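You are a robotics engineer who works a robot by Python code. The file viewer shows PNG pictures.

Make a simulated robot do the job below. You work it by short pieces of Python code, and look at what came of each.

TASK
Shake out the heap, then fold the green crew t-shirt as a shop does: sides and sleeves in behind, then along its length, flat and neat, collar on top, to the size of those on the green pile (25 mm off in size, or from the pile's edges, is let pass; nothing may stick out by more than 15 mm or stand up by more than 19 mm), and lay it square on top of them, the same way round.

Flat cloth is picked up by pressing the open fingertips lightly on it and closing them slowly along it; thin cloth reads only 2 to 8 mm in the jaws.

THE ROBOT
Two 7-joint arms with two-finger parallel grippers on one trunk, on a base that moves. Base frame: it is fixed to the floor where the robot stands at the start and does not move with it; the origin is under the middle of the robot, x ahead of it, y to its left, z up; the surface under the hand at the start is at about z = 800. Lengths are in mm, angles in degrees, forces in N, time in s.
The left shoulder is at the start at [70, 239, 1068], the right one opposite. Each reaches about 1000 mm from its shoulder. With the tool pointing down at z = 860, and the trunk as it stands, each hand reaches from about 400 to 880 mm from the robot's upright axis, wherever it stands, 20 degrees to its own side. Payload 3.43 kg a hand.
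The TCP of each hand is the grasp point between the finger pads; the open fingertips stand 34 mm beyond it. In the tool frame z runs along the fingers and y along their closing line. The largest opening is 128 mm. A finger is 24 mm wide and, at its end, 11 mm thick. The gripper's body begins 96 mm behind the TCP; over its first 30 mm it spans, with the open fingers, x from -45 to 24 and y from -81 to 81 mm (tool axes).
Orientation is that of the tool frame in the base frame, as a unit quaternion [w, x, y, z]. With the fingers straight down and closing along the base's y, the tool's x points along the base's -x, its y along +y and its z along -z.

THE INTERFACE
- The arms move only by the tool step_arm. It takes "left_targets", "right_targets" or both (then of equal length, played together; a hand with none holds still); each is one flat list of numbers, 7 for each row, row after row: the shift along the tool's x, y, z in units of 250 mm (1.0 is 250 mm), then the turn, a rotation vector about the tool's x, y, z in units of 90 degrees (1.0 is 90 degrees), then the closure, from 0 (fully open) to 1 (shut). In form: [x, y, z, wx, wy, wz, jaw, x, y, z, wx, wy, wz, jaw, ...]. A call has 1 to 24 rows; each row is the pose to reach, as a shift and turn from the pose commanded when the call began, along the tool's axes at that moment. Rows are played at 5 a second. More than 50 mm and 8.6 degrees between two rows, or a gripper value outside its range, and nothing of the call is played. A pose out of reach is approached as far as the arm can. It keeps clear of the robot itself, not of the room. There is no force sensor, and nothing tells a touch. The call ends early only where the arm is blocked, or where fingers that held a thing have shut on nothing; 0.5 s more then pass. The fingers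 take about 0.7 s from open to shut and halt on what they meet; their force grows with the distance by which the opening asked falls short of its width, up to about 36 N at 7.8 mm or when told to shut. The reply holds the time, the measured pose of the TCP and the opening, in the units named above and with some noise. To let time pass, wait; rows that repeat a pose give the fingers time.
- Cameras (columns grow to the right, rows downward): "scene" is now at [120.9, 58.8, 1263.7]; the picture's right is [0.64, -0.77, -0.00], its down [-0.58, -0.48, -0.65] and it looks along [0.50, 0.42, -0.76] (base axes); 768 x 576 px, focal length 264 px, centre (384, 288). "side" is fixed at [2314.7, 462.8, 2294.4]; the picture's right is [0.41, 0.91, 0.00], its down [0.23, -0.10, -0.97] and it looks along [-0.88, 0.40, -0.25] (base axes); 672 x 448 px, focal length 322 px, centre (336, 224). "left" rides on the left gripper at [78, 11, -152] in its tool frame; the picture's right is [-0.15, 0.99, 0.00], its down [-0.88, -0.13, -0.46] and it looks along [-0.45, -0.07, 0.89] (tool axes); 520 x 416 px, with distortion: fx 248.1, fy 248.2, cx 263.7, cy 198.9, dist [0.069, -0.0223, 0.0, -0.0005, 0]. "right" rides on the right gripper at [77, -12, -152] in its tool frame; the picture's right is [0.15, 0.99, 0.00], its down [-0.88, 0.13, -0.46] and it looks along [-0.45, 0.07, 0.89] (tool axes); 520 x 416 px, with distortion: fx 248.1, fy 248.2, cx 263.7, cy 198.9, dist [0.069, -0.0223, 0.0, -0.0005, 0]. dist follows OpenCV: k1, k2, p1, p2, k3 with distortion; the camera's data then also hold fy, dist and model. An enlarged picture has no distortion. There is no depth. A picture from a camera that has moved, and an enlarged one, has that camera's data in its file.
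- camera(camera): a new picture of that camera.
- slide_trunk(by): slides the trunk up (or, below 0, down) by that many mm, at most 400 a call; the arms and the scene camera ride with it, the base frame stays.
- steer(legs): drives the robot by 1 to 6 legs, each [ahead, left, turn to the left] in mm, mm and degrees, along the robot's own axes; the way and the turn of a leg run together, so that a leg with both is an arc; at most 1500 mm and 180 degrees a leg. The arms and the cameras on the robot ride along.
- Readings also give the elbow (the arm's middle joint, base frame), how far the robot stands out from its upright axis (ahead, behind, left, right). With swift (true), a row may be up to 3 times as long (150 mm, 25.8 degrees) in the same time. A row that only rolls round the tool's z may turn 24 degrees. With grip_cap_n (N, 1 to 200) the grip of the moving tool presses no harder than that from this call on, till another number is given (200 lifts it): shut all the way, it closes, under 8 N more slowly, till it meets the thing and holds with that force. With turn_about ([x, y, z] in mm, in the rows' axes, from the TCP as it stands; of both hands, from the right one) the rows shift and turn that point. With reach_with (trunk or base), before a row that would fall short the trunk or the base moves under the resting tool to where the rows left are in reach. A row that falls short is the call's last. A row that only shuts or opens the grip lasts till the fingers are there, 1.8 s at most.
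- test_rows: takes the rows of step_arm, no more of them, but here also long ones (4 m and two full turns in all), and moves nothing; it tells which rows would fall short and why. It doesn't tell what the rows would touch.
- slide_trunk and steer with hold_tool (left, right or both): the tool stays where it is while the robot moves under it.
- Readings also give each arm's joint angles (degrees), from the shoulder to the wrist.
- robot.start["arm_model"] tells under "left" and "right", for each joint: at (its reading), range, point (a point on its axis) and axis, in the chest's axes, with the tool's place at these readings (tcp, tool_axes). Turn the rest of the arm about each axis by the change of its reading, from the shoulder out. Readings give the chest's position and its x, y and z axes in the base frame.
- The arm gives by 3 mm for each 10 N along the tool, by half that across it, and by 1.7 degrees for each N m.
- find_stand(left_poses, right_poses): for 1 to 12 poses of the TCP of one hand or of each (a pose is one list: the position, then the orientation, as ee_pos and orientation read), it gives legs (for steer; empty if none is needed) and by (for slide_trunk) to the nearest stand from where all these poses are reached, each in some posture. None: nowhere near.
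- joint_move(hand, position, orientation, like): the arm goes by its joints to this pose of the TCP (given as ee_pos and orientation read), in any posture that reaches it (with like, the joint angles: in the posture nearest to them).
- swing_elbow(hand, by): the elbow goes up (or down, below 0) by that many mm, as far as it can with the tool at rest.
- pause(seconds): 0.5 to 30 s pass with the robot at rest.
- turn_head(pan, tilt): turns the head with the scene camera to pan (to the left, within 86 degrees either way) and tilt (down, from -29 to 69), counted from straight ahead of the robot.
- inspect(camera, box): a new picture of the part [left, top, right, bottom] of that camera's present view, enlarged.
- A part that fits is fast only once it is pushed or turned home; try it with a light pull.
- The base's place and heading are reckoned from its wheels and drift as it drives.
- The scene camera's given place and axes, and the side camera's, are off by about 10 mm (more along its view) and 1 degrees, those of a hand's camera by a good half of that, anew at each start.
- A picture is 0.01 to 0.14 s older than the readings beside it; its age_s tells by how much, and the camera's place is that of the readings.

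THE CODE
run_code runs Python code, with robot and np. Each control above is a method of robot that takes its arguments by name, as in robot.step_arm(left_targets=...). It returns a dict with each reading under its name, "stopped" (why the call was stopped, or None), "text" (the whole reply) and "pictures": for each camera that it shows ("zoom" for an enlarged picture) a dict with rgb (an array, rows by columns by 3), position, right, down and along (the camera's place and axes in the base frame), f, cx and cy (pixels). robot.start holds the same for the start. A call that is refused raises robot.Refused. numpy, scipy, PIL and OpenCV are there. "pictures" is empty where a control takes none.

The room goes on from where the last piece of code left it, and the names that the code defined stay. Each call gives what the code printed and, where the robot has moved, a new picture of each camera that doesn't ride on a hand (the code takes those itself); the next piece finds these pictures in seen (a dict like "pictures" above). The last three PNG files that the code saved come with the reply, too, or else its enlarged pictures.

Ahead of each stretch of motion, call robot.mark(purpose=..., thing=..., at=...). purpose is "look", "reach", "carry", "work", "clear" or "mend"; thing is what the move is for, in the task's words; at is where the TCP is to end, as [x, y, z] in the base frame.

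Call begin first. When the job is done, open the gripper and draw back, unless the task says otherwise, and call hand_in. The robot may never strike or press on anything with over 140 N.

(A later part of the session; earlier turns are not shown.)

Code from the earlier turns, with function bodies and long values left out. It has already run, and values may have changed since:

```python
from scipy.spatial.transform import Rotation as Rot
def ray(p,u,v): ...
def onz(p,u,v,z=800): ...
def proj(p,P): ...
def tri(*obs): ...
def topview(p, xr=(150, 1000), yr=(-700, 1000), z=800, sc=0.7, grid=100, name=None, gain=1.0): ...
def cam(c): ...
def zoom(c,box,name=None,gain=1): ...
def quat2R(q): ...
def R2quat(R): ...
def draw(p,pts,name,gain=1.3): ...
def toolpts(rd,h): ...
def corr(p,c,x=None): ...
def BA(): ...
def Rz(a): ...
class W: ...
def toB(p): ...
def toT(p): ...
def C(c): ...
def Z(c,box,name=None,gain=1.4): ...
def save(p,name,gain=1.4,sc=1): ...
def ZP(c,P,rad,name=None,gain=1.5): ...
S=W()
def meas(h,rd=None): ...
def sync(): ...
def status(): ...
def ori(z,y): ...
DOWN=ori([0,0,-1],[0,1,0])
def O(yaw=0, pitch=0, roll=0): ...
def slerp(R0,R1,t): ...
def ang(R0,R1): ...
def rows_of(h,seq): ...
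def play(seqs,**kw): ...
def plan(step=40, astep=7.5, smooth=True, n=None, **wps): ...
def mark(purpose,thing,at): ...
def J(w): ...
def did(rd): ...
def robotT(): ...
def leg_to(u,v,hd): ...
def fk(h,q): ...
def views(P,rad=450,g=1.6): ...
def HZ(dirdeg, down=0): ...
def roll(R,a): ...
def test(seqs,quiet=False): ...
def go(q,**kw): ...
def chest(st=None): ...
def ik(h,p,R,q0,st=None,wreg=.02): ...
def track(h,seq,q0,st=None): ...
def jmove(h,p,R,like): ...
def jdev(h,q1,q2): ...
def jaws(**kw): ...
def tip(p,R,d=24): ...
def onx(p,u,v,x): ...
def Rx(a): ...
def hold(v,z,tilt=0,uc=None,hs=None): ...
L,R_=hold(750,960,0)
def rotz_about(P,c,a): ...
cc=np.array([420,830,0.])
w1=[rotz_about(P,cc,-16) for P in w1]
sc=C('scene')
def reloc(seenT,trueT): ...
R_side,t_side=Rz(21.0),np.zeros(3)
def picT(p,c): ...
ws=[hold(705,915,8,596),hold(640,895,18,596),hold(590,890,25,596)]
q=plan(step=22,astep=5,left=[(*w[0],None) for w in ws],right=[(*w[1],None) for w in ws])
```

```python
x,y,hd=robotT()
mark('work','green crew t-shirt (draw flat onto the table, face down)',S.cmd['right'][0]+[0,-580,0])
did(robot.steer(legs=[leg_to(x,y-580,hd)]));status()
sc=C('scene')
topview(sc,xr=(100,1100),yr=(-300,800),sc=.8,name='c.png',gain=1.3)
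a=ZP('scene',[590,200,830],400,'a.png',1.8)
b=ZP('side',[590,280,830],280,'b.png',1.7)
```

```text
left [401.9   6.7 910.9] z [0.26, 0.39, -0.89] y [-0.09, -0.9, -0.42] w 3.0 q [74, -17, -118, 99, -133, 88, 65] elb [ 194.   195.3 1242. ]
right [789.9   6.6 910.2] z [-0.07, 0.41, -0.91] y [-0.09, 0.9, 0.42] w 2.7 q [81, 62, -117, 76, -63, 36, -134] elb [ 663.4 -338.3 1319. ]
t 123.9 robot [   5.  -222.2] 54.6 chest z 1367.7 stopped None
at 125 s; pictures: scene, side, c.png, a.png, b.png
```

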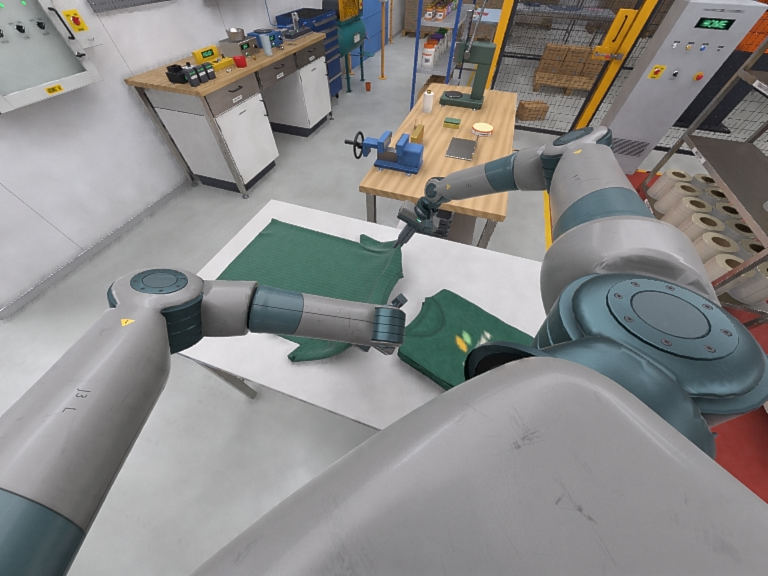

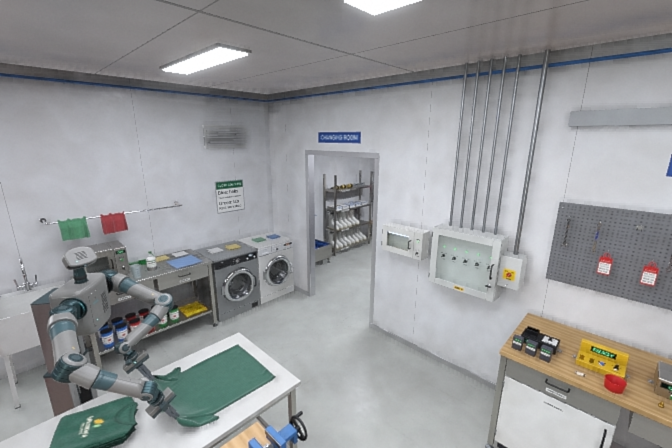

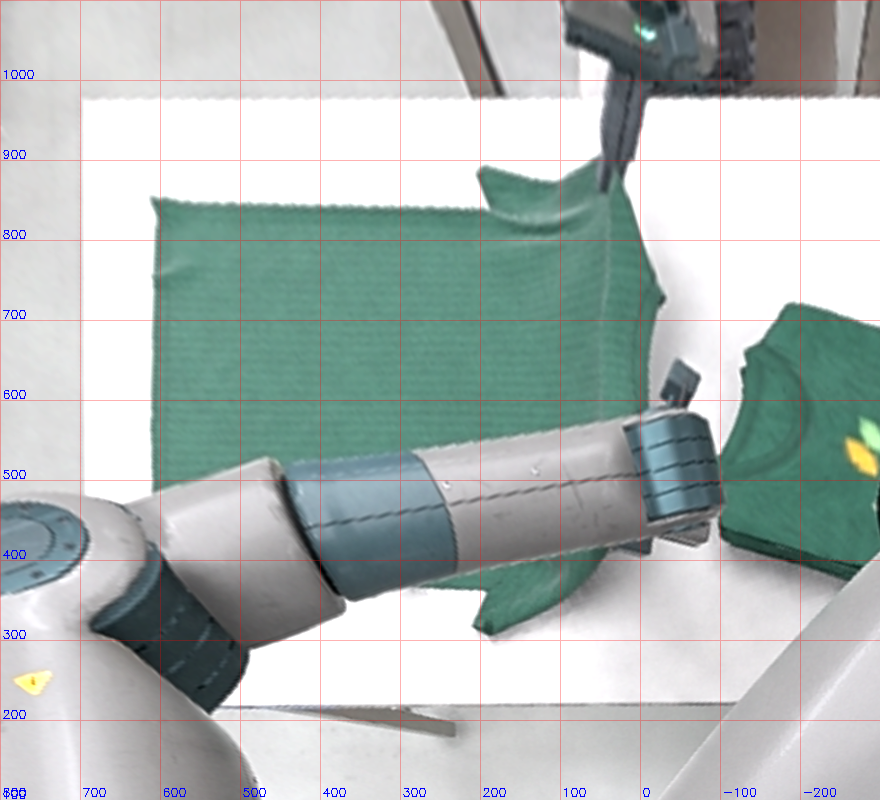

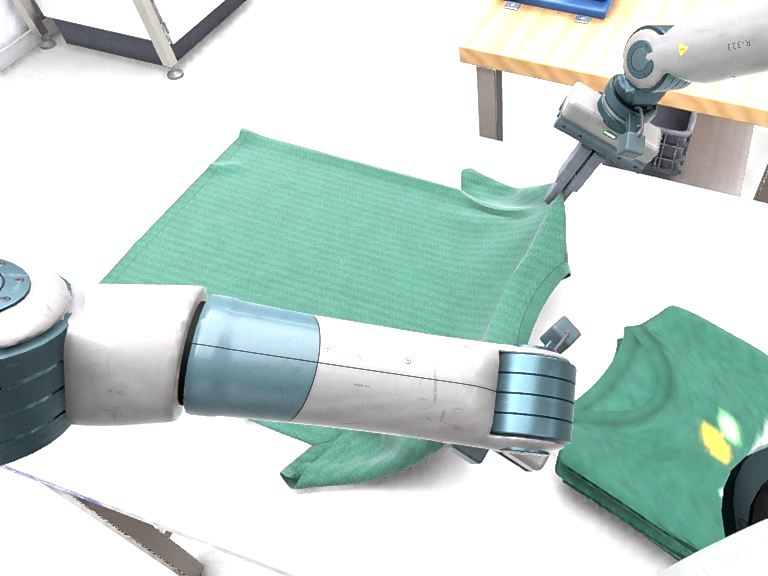

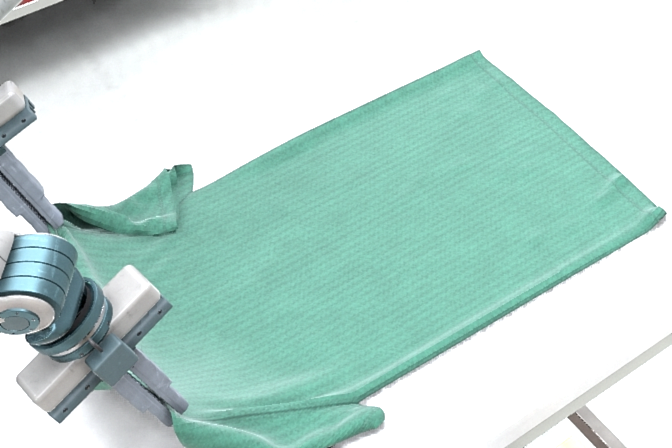

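```python
uc=(tip(*S.cmd['left'])[0]+tip(*S.cmd['right'])[0])/2;print(uc,tip(*S.cmd['left']),tip(*S.cmd['right']))
ws=[hold(-12,860,28,uc),hold(-22,838,30,uc),hold(-16,821,32,uc)]
q=plan(step=16,astep=5,left=[(*w[0],None) for w in ws],right=[(*w[1],None) for w in ws])
q2={h:q[h]+[(q[h][-1][0]-q[h][-1][1][:,2]*d,q[h][-1][1],J(20)) for d in (5,30,60)] for h in q}
print(test(q2))
```

```text
598.2434906119593 [408.2  16.  889.7] [788.3  16.5 888.4]
9 rows: left hand would fall short: row 9 (row 9: the arm would meet the robot's body; short by 16.0 mm and 0.0 degrees; the last pose is in reach with the trunk moved by -500.0 mm; with reach_with the robot looks for a place from which the rows are in reach)
False
at 125 s; pictures: scene, side
```

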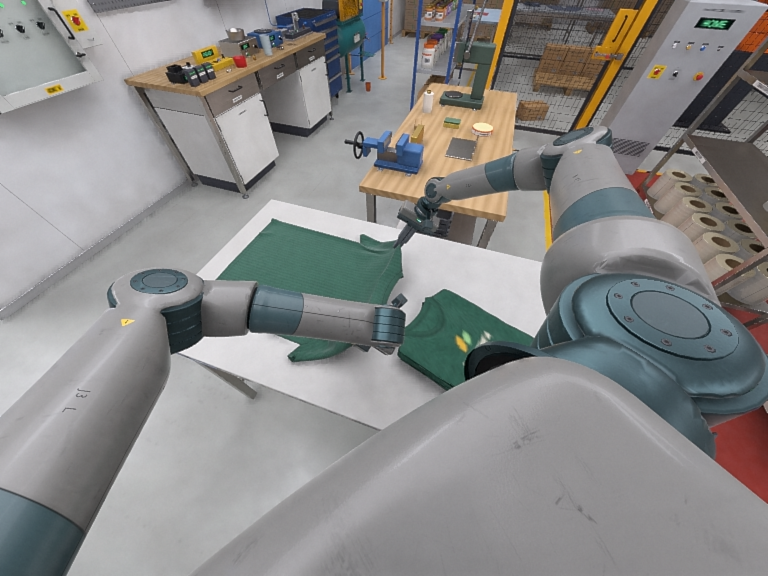

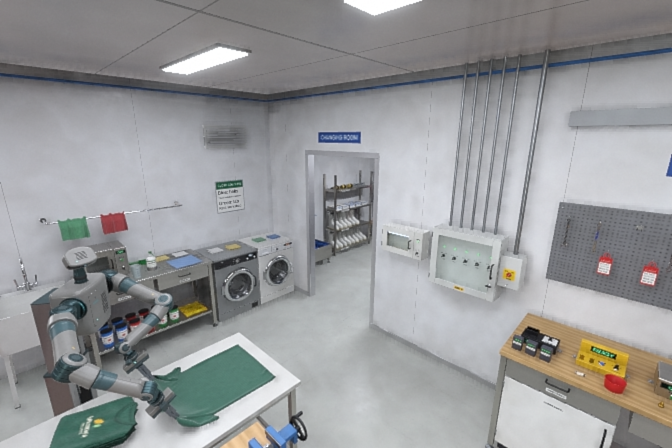

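```python
mark('work','green crew t-shirt (set the shoulders down)',ws[-1][1][0])
if go(q):
    status()
    mark('clear','green crew t-shirt',S.cmd['right'][0]+[0,0,150])
    q2={}
    for h in('left','right'):
        p,R=S.cmd[h]
        q2[h]=[(p+[0,0,4],R,J(20)),(p+[0,0,4],R,J(20)),(p-R[:,2]*14+[0,0,4],R,J(20)),(p-R[:,2]*28+[0,0,10],R,J(20)),(p-R[:,2]*30+[0,4,40],Rx(-5)@R,J(20)),(p-R[:,2]*30+[0,20,80],Rx(-12)@R,J(24)),(p-R[:,2]*30+[0,45,115],Rx(-19)@R,J(30))]
    go(q2);status()
b=ZP('side',[590,250,810],280,'b.png',1.7)
```

```text
left [400.8 -30.  841.9] z [0.26, 0.5, -0.83] y [-0.09, -0.84, -0.53] w 3.0 q [57, -20, -118, 88, -148, 97, 58] elb [ 176.5  133.3 1142. ]
right [790.5 -30.5 841.9] z [-0.07, 0.53, -0.85] y [-0.09, 0.84, 0.53] w 2.7 q [64, 64, -105, 70, -48, 28, -157] elb [ 650.7 -364.4 1264. ]
t 126.5 robot [   4.9 -222.5] 54.6 chest z 1368.2 stopped None
left [392.3   1.6 980.6] z [0.26, 0.2, -0.94] y [-0.09, -0.97, -0.23] w 30.0 q [67, -8, -97, 109, -132, 97, 54] elb [ 142.7  236.5 1197. ]
right [792.6  -1.5 983.2] z [-0.07, 0.22, -0.97] y [-0.09, 0.97, 0.22] w 29.6 q [94, 62, -121, 79, -72, 53, -122] elb [ 666.6 -327.7 1364. ]
t 129.6 robot [   4.9 -222.5] 54.6 chest z 1366.0 stopped None
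at 130 s; pictures: scene, side, b.png
```

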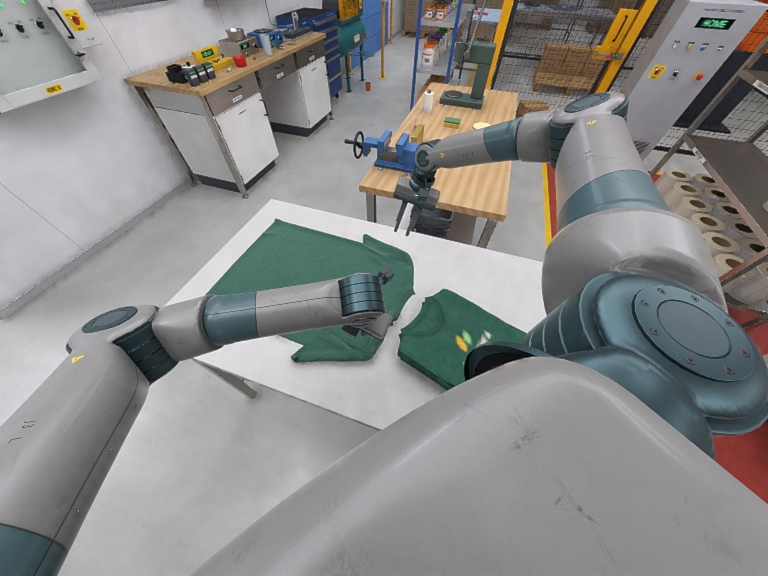

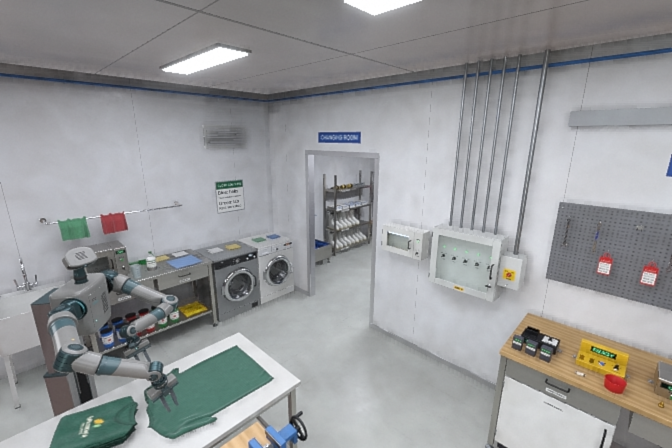

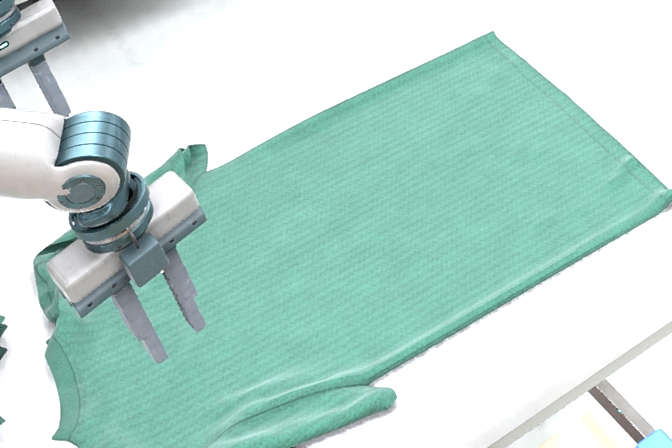

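```python
mark('reach','green crew t-shirt (near side)',[330,60,1000])
did(robot.steer(legs=[leg_to(-60,270,0)]));status()
did(robot.turn_head(pan=0,tilt=58))
q=plan(left=[([380,380,1060],HZ(-40,85),J(50)),([360,640,1050],HZ(-90,88),J(60))],right=[([480,-150,1030],HZ(150,86),J(50)),([380,-90,1050],HZ(90,88),J(60))])
go(q);status()
sc=C('scene')
topview(sc,xr=(150,1050),yr=(-300,800),sc=.9,name='c.png',gain=1.3)
```

```text
left [341.7  84.7 980.7] z [0.31, -0.09, -0.94] y [-0.84, -0.49, -0.23] w 30.0 q [67, -8, -97, 109, -132, 97, 54] elb [ 387.3  425.6 1197. ]
right [ 573.4 -242.   982.7] z [0.14, 0.19, -0.97] y [0.73, 0.64, 0.23] w 29.6 q [94, 62, -121, 79, -72, 53, -122] elb [ 236.  -328.5 1364. ]
t 132.8 robot [-65.3 272.1] 0.2 chest z 1365.9 stopped None
left [ 358.1  637.9 1051.3] z [0.0, -0.03, -1.0] y [-1.0, -0.0, -0.0] w 60.8 q [68, 73, -79, 131, -100, 85, -32] elb [ 148.2  912.6 1314. ]
right [ 379.8  -90.9 1049.6] z [-0.0, 0.03, -1.0] y [1.0, 0.0, -0.0] w 58.5 q [105, 69, -123, 128, -96, 70, -32] elb [ 184.3 -355.1 1395. ]
t 139.5 robot [-65.2 272.4] 0.2 chest z 1365.5 stopped None
at 139 s; pictures: scene, side, c.png
```

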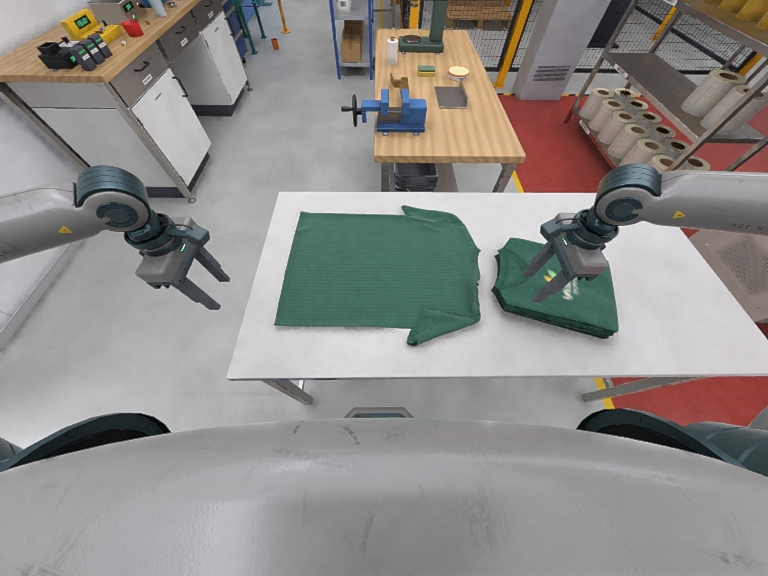

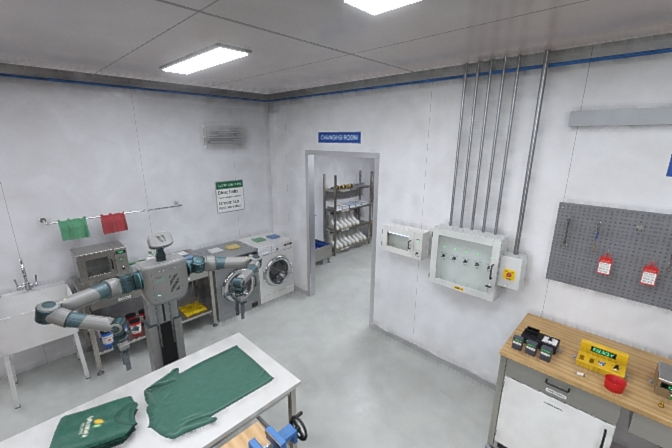

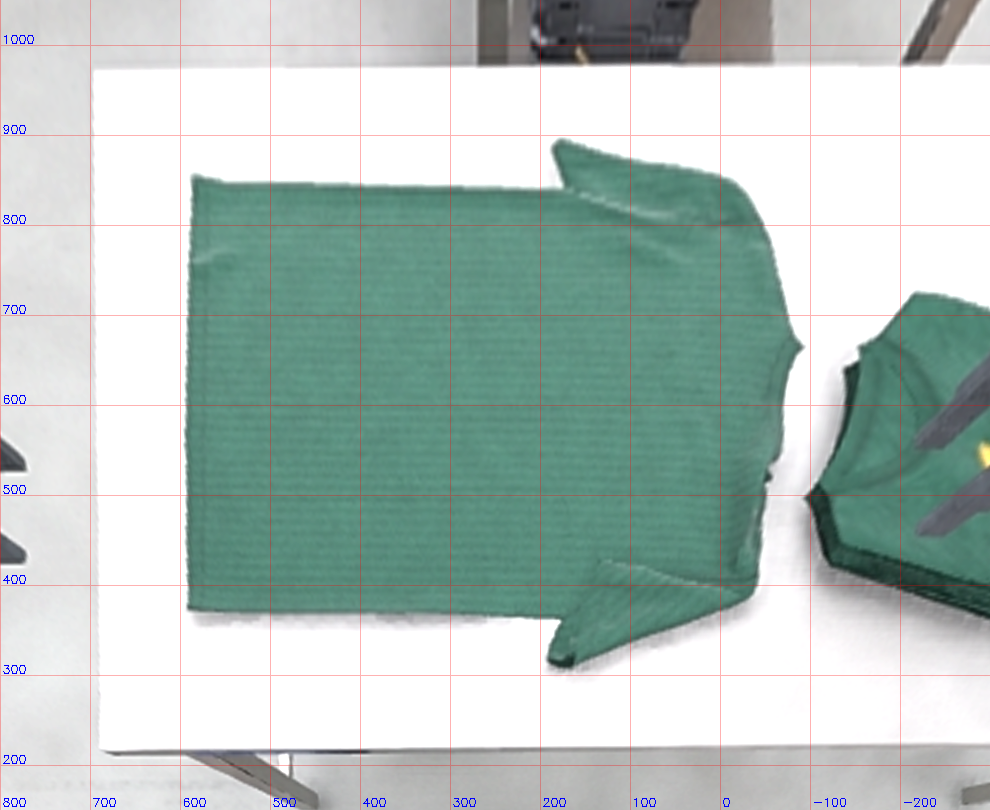

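```python
a=ZP('scene',[410,60,805],130,'a.png',2.2)
a2=ZP('scene',[830,70,805],110,'b.png',2.2)
b=ZP('side',[560,30,805],140,'c.png',1.9)
```

```text
at 139 s; pictures: a.png, b.png, c.png
```

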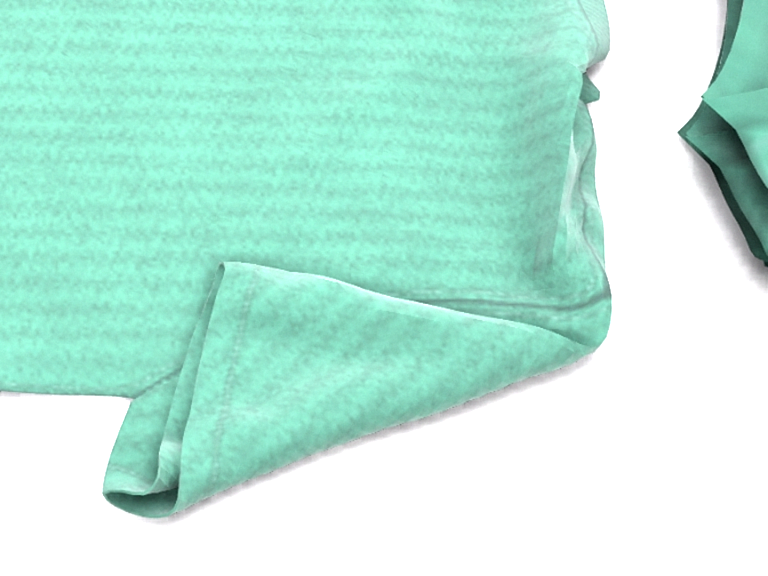

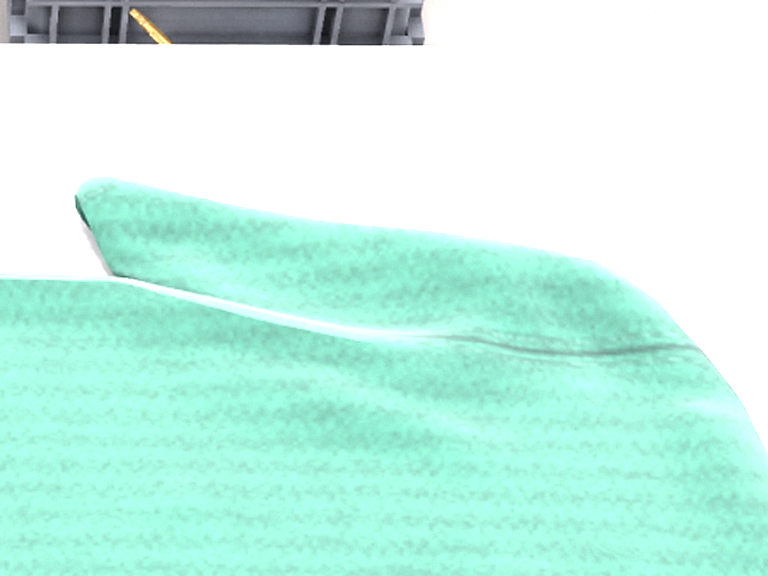

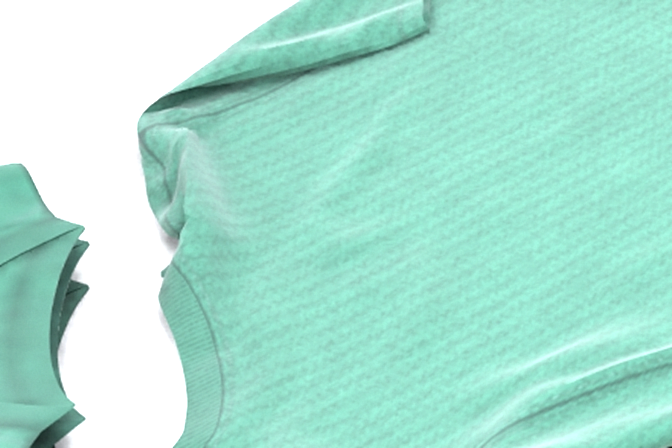

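```python
r_=C('right');l=C('left')
save(r_,'a.png',1.6,1.7);save(l,'b.png',1.6,1.7)
b3=ZP('side',[830,70,805],90,'c.png',1.9)
```

```text
at 139 s; pictures: a.png, b.png, c.png
```

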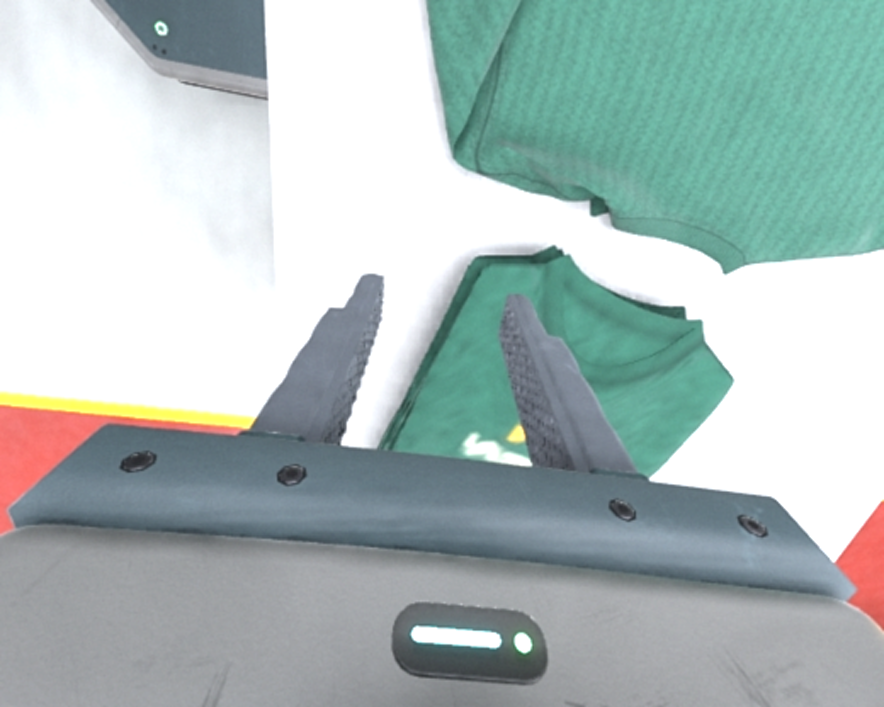

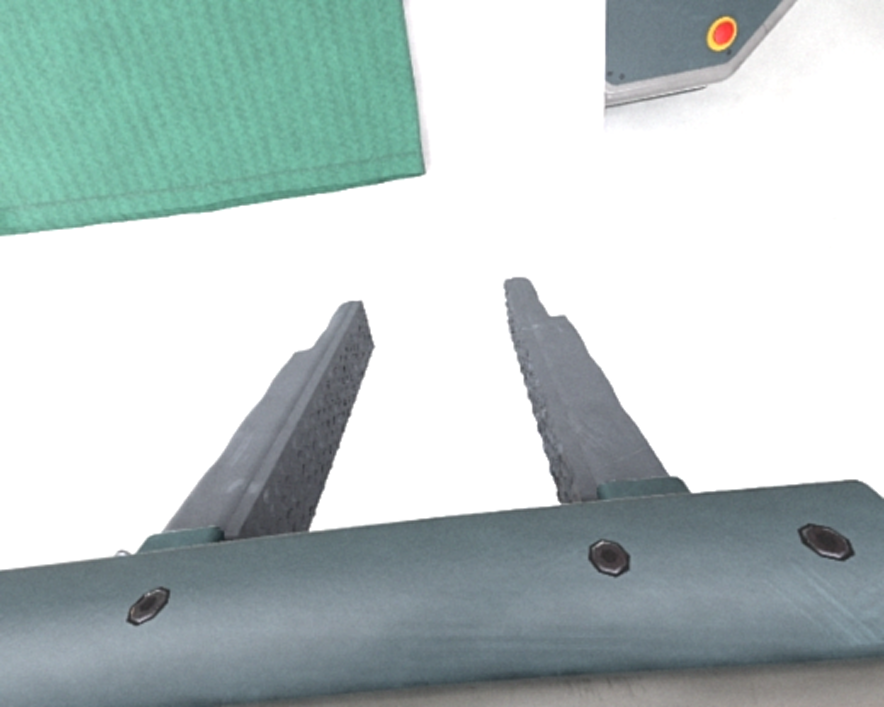

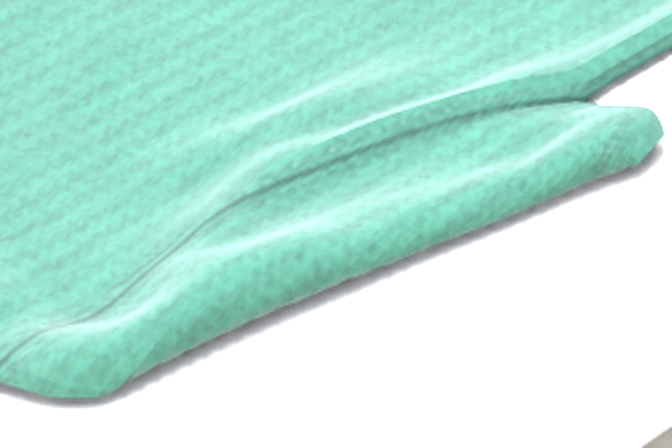

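```python
k=1/1.7
print('hem corner left cam',onz(l,424*k,174*k,803),'far collar tip right cam',onz(r_,727*k,274*k,803))
print('cuff corner',tri((a,221,263),(b,425,35)),onz(a,221,263,810))
hc=onz(l,424*k,174*k,803)
YL=HZ(-90,90);YR=HZ(98,90)
mark('reach','green crew t-shirt (near hem corner and near cuff)',[405,118,845])
q=plan(left=[([hc[0]+17,hc[1]-22,900],YL,J(45))],right=[([400,60,980],None,J(50)),([405,115,905],YR,J(45))])  if False else \
  plan(left=[([375,600,980],None,J(50)),([hc[0]+17,hc[1]-22,895],YL,J(45))],right=[([395,50,985],None,J(50)),([405,112,900],YR,J(45))])
go(q);status()
l=C('left');r_=C('right')
topview(l,xr=(320,480),yr=(500,660),z=803,sc=4,grid=20,name='a.png',gain=1.5)
topview(r_,xr=(280,500),yr=(0,220),z=810,sc=3.4,grid=20,name='b.png',gain=1.5)
b=ZP('side',[400,110,830],90,'c.png',1.8)
```

```text
hem corner left cam [367.6 591.2 803. ] far collar tip right cam [661.2 -97.1 803. ]
cuff corner (array([424.3, 132.1, 803.9]), [2.3, 2.3]) [421.9 135.3 810. ]
left [382.2 567.7 895.5] z [0.0, 0.0, -1.0] y [-1.0, -0.0, -0.0] w 44.1 q [57, 57, -89, 120, -120, 77, -23] elb [ 222.2  852.6 1225. ]
right [405.2 111.1 899.9] z [-0.0, 0.0, -1.0] y [0.99, 0.14, -0.0] w 46.7 q [84, 34, -122, 117, -113, 61, -8] elb [ 373.9 -179.3 1310. ]
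t 142.6 robot [-65.2 272.4] 0.2 chest z 1366.3 stopped None
at 143 s; pictures: scene, side, a.png, b.png, c.png
```

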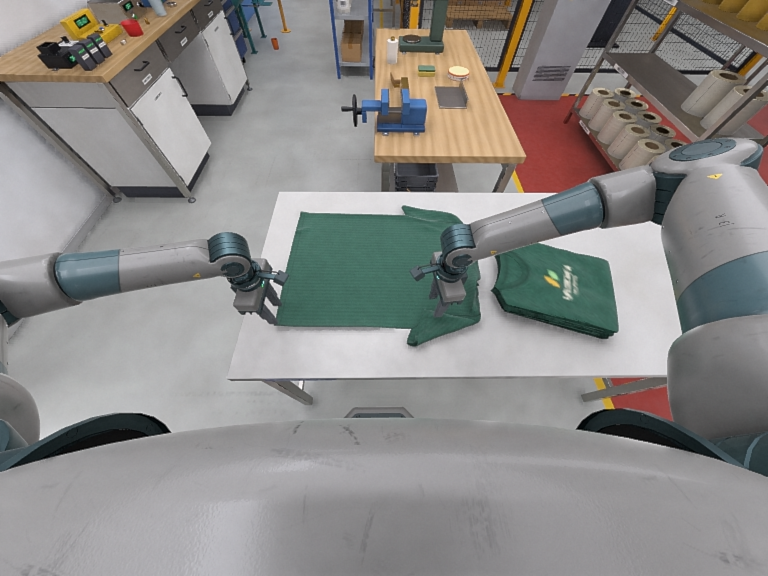

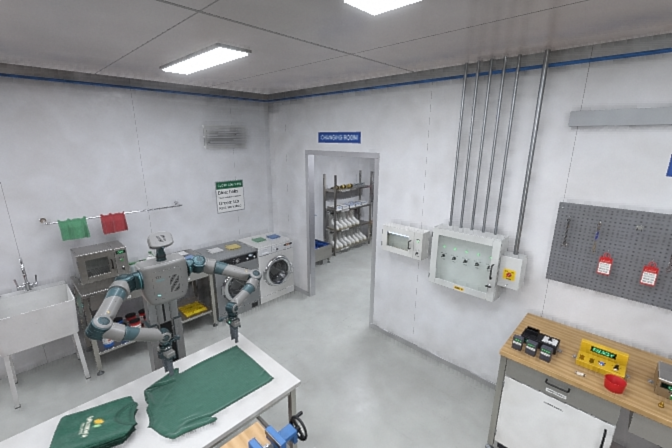

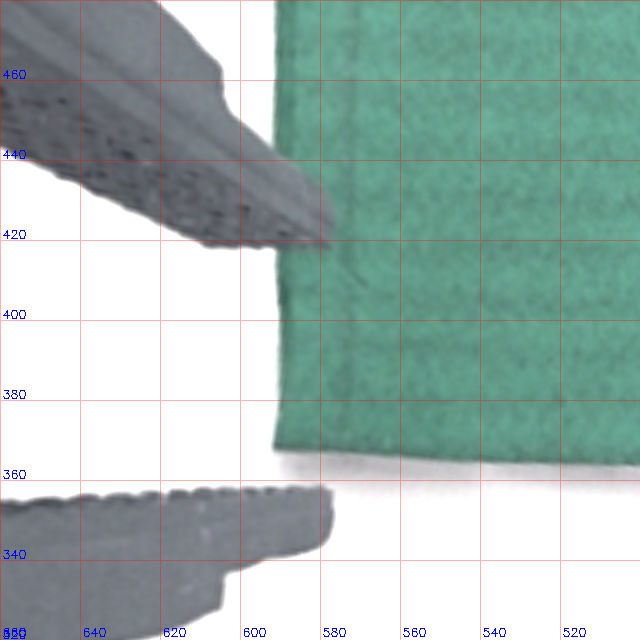

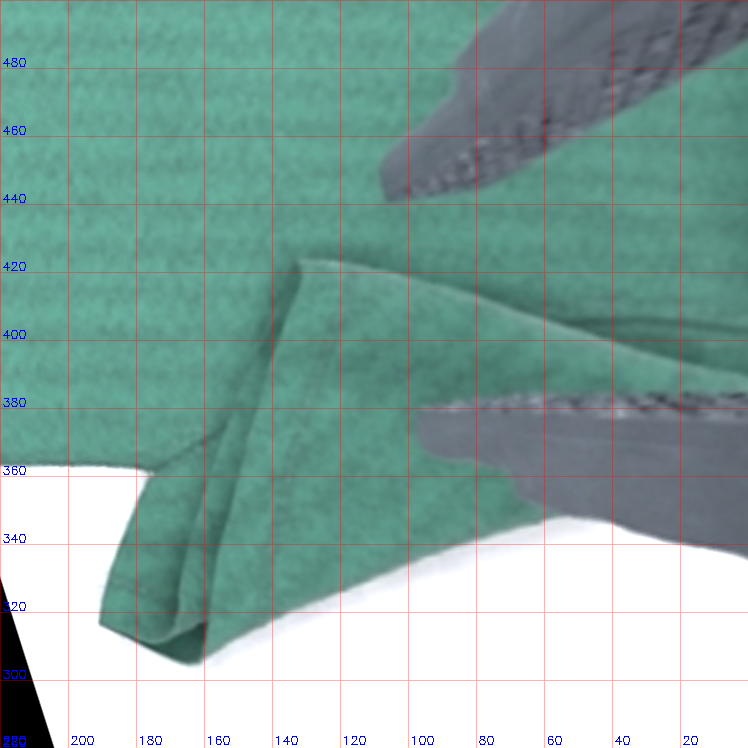

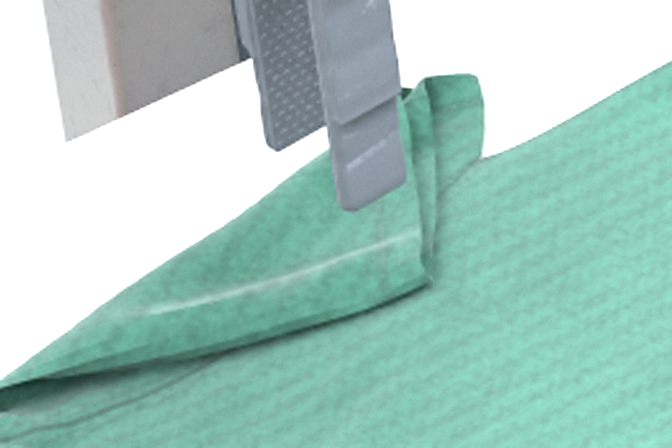

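```python
def Ry(a): return Rot.from_euler('y',a,degrees=True).as_matrix()
def tcp_at(tp,R,d=34): return np.asarray(tp,float)-R[:,2]*d
RLp=Ry(-2)@HZ(-90,90)      # near finger a little lower
print(RLp[:,2],RLp[:,1])
RRp=HZ(80,90)
pLp=tcp_at([381,571,801.0],RLp);pRp=tcp_at([407,120,806.0],RRp)
q=plan(step=14,left=[(pLp,RLp,J(40))],right=[(pRp,RRp,J(44))])
go(q);status()
l=Z('left',[160,110,360,270],None);r_=Z('right',[160,110,360,270],None)
save(l,'a.png',1.6,1.6);save(r_,'b.png',1.6,1.6)
b=ZP('side',[400,110,820],70,'c.png',1.8)
```

```text
[ 0. -0. -1.] [-1. -0. -0.]
left [377.5 569.6 836.4] z [0.03, 0.0, -1.0] y [-1.0, -0.0, -0.03] w 41.0 q [52, 55, -90, 116, -127, 71, -23] elb [ 213.8  845.1 1196. ]
right [406.7 118.3 839.9] z [-0.0, -0.0, -1.0] y [0.99, -0.17, -0.0] w 43.7 q [75, 32, -120, 110, -117, 61, 8] elb [ 368.  -167.2 1256. ]
t 144.3 robot [-65.2 272.4] 0.2 chest z 1366.3 stopped None
at 144 s; pictures: scene, side, a.png, b.png, c.png
```

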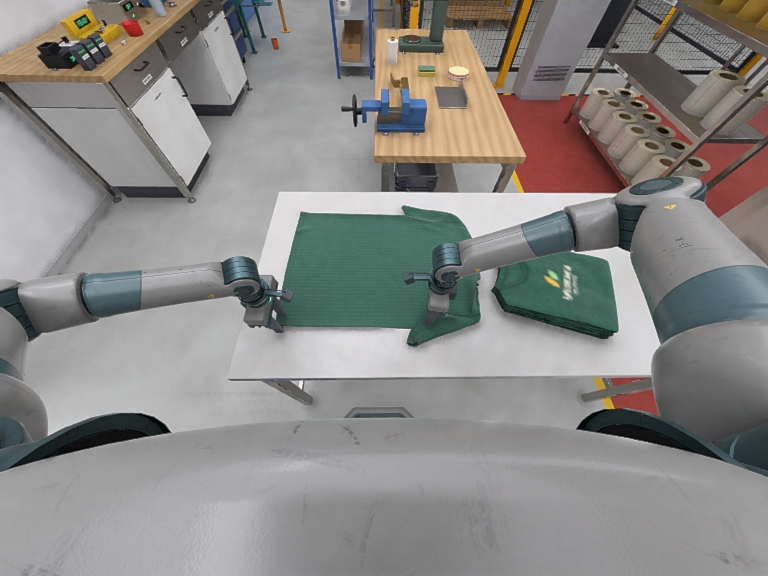

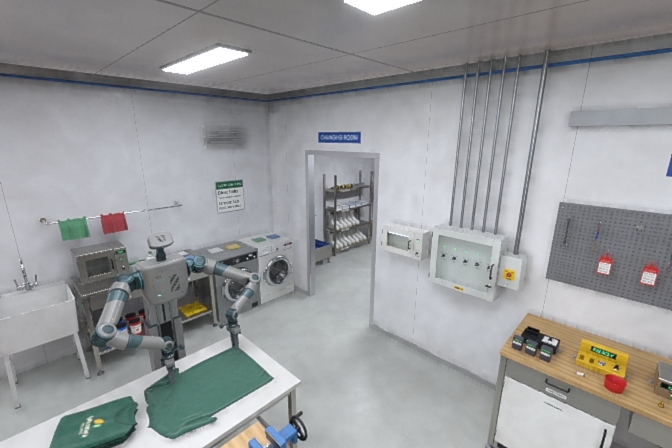

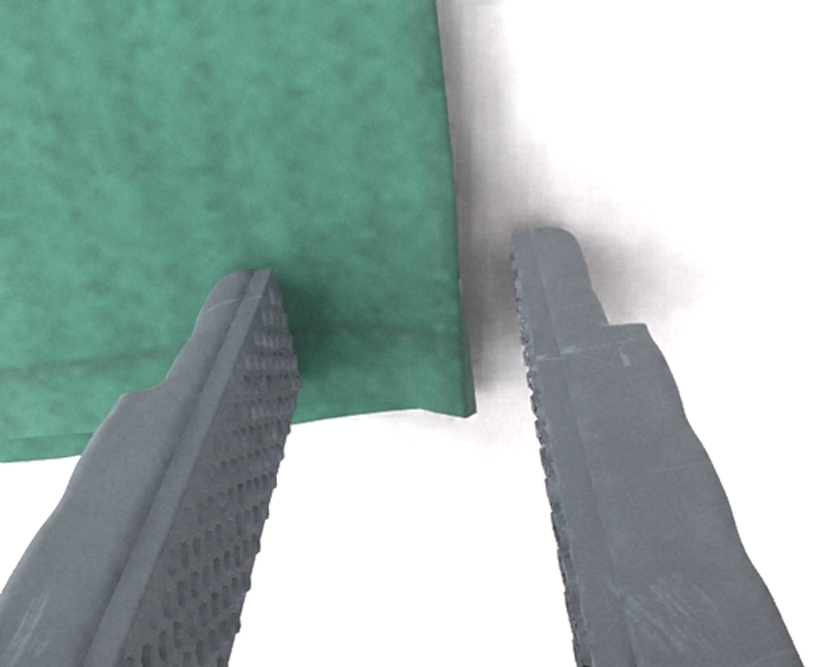

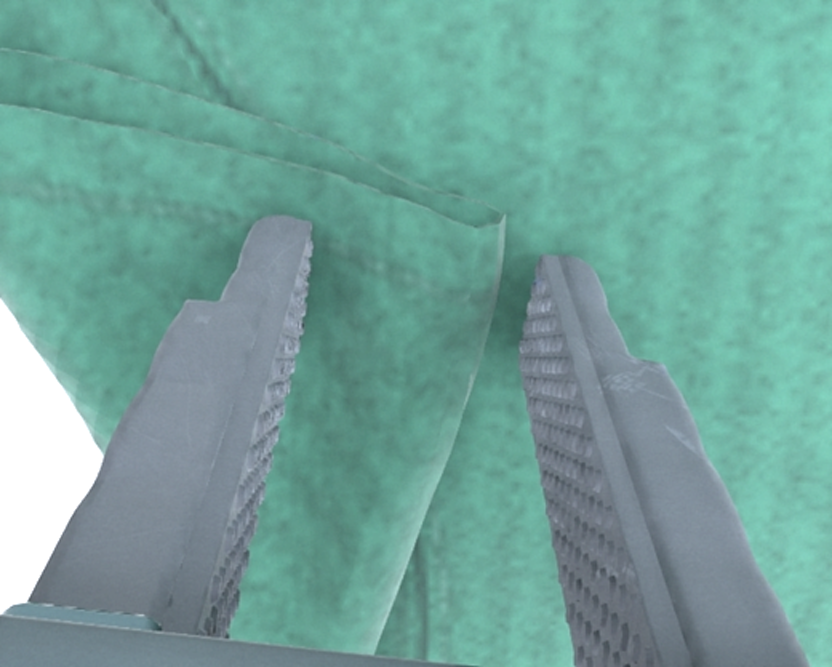

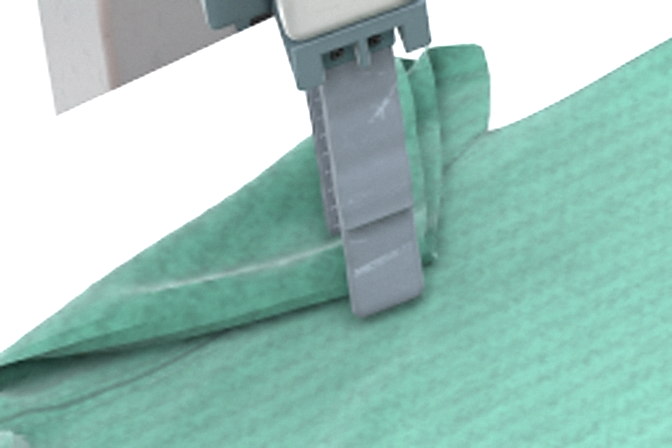

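```python
def pinch_rows(h,w0,side,dz=0,n=6,keep=1.0):
    # side: +1 keeps the tool's +y finger still, -1 the -y finger
    p,R=S.cmd[h];yv=R[:,1].copy();yv[2]=0;yv/=np.linalg.norm(yv);out=[]
    for w in np.linspace(w0,4,n+1)[1:]:
        out.append((p+side*keep*yv*(w0-w)/2+[0,0,dz],R,J(w)))
    out[-1]=(out[-1][0],R,1.0)
    out.append((out[-1][0],R,1.0))
    return out
mark('reach','green crew t-shirt (pinch hem corner and cuff)',pRp)
go({'left':pinch_rows('left',40,-1,-1.2),'right':pinch_rows('right',44,-1,-0.3)});status()
l=Z('left',[160,110,360,270],None);r_=Z('right',[160,110,360,270],None)
save(l,'a.png',1.6,1.6);save(r_,'b.png',1.6,1.6)
```

```text
left [395. 569. 836.] z [0.03, 0.0, -1.0] y [-1.0, -0.0, -0.03] w 2.7 q [54, 54, -91, 113, -125, 70, -24] elb [ 224.5  839.7 1199. ]
right [387.2 122.2 839.5] z [-0.0, -0.0, -1.0] y [0.98, -0.17, -0.0] w 3.4 q [75, 32, -121, 112, -120, 62, 12] elb [ 367.4 -165.9 1253. ]
t 146.1 robot [-65.2 272.4] 0.2 chest z 1365.5 stopped None
at 146 s; pictures: scene, side, a.png, b.png
```

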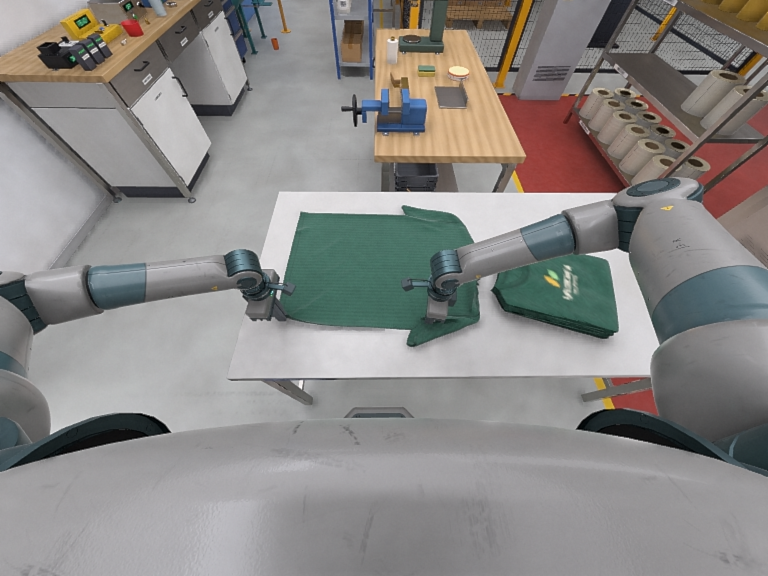

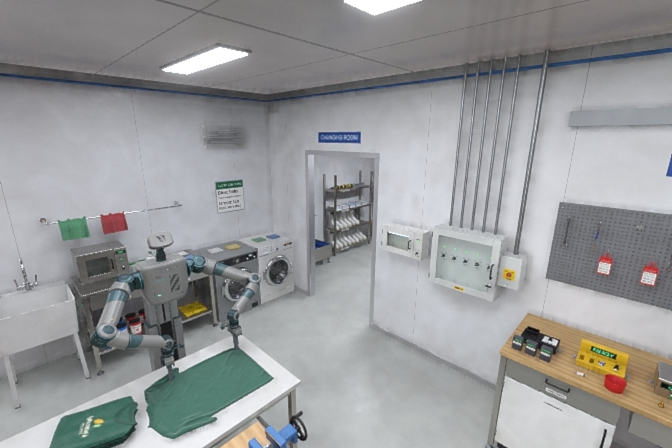

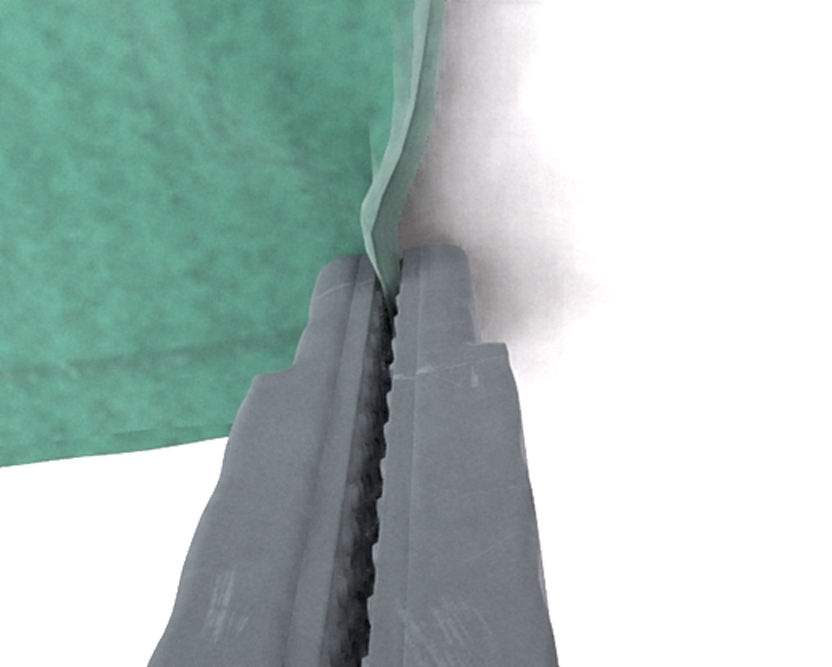

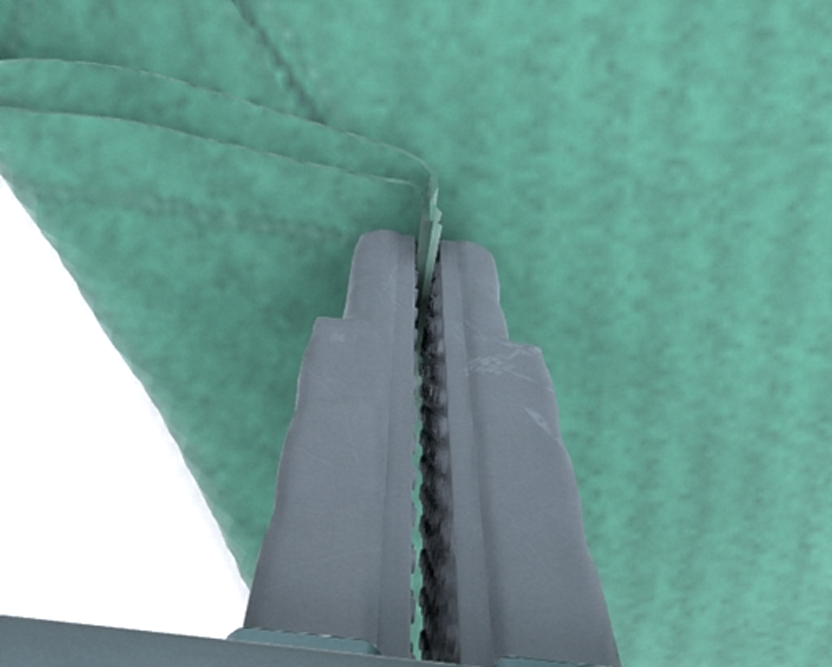

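```python
def lean(R,d,a):
    # swing the fingers by a degrees toward the horizontal direction d (degrees)
    ax=np.array([np.sin(np.radians(d)),-np.cos(np.radians(d)),0]);return Rot.from_rotvec(ax*np.radians(a)).as_matrix()@R
print(lean(DOWN,180,30)[:,2])
def wp(tp,R,j=None): return (tcp_at(tp,R),R,j)
L0=HZ(-90,90)
Lw=[wp([400,571,820],L0),wp([420,571,850],lean(L0,180,0)),wp([468,571,866],lean(L0,180,12)),wp([512,571,850],lean(L0,180,25)),wp([530,571,820],lean(L0,180,33))]
Rw=[wp([372,112,870],HZ(76,90)),wp([365,92,930],HZ(68,90)),wp([462,80,975],lean(HZ(55,90),145,10)),wp([585,79,925],lean(HZ(42,90),132,22)),wp([638,79,824],lean(HZ(35,90),125,30))]
q=plan(step=22,astep=6,left=Lw,right=Rw)
mark('work','green crew t-shirt (fold near side and sleeve in)',Rw[-1][0])
go(q);status()
sc=C('scene')
topview(sc,xr=(250,950),yr=(-150,700),z=805,sc=1.1,name='c.png',gain=1.5,grid=50)
b=ZP('side',[540,260,805],270,'b.png',1.8)
```

```text
[-0.5  0.  -0.9]
23 rows: right hand would fall short: row 23 (row 23: the arm is stretched; short by 10.0 mm and 1.0 degrees; the last pose is in reach with the trunk moved by -50.0 mm; with reach_with the robot looks for a place from which the rows are in reach)
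left [395. 569. 836.] z [0.03, 0.0, -1.0] y [-1.0, -0.0, -0.03] w 2.7 q [54, 54, -91, 113, -125, 70, -24] elb [ 224.5  839.7 1199. ]
right [387.2 122.2 839.5] z [-0.0, -0.0, -1.0] y [0.98, -0.17, -0.0] w 3.4 q [75, 32, -121, 112, -120, 62, 12] elb [ 367.4 -165.9 1253. ]
t 146.1 robot [-65.2 272.4] 0.2 chest z 1365.5 stopped None
at 146 s; pictures: scene, side, c.png, b.png
```

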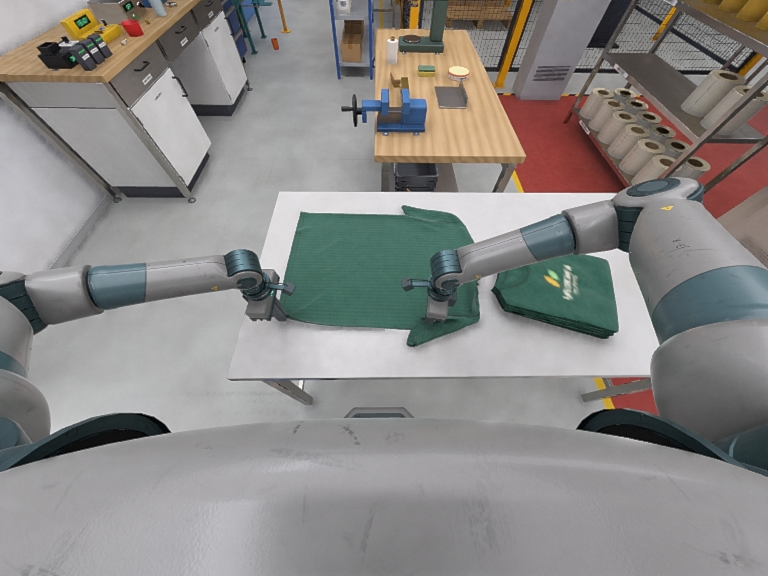

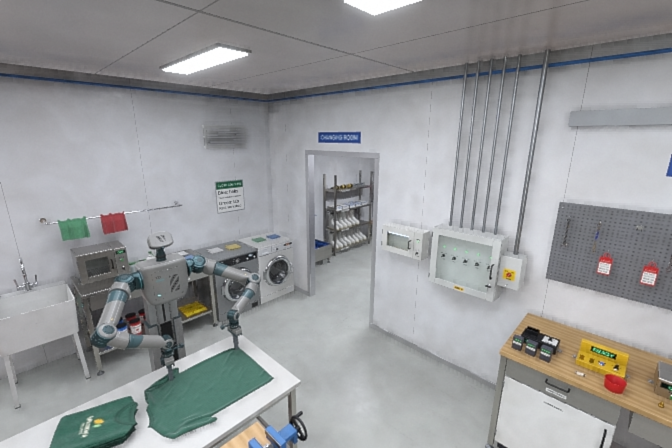

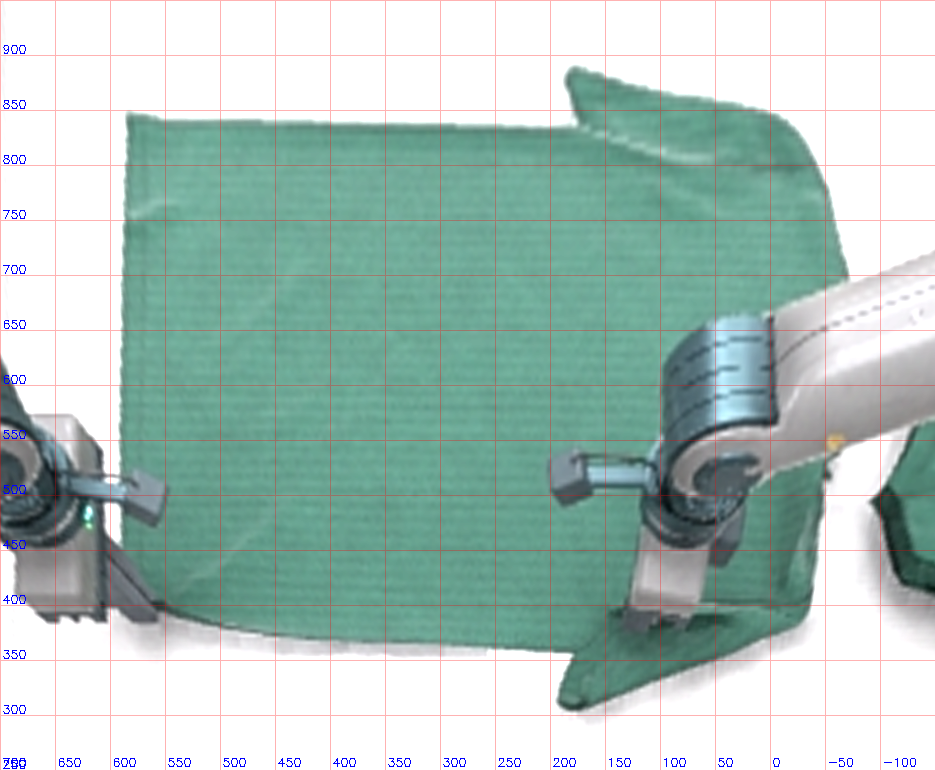

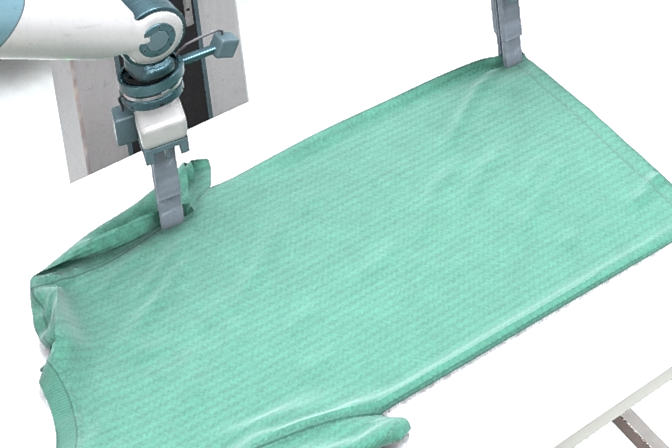

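```python
Rw=[wp([372,112,870],HZ(76,90)),wp([365,92,930],HZ(68,90)),wp([462,80,975],lean(HZ(55,90),145,5)),wp([585,79,925],lean(HZ(42,90),130,12)),wp([638,79,822],lean(HZ(35,90),120,20))]
q=plan(step=22,astep=6,left=Lw,right=Rw)
go(q);status()
sc=C('scene')
topview(sc,xr=(250,950),yr=(-150,700),z=805,sc=1.1,name='c.png',gain=1.5,grid=50)
b=ZP('side',[540,260,805],270,'b.png',1.8)
```

```text
left [546.6 569.5 849.1] z [-0.54, -0.0, -0.84] y [-0.84, -0.0, 0.54] w 2.7 q [64, 22, -88, 41, -89, 97, -71] elb [ 370.2  645.  1190. ]
right [643.7  66.8 853.3] z [-0.17, 0.3, -0.94] y [0.55, -0.76, -0.34] w 3.4 q [70, 22, -98, 44, -71, 69, -20] elb [ 386.6  -97.1 1221. ]
t 151.4 robot [-65.2 272.4] 0.2 chest z 1367.7 stopped None
at 151 s; pictures: scene, side, c.png, b.png
```

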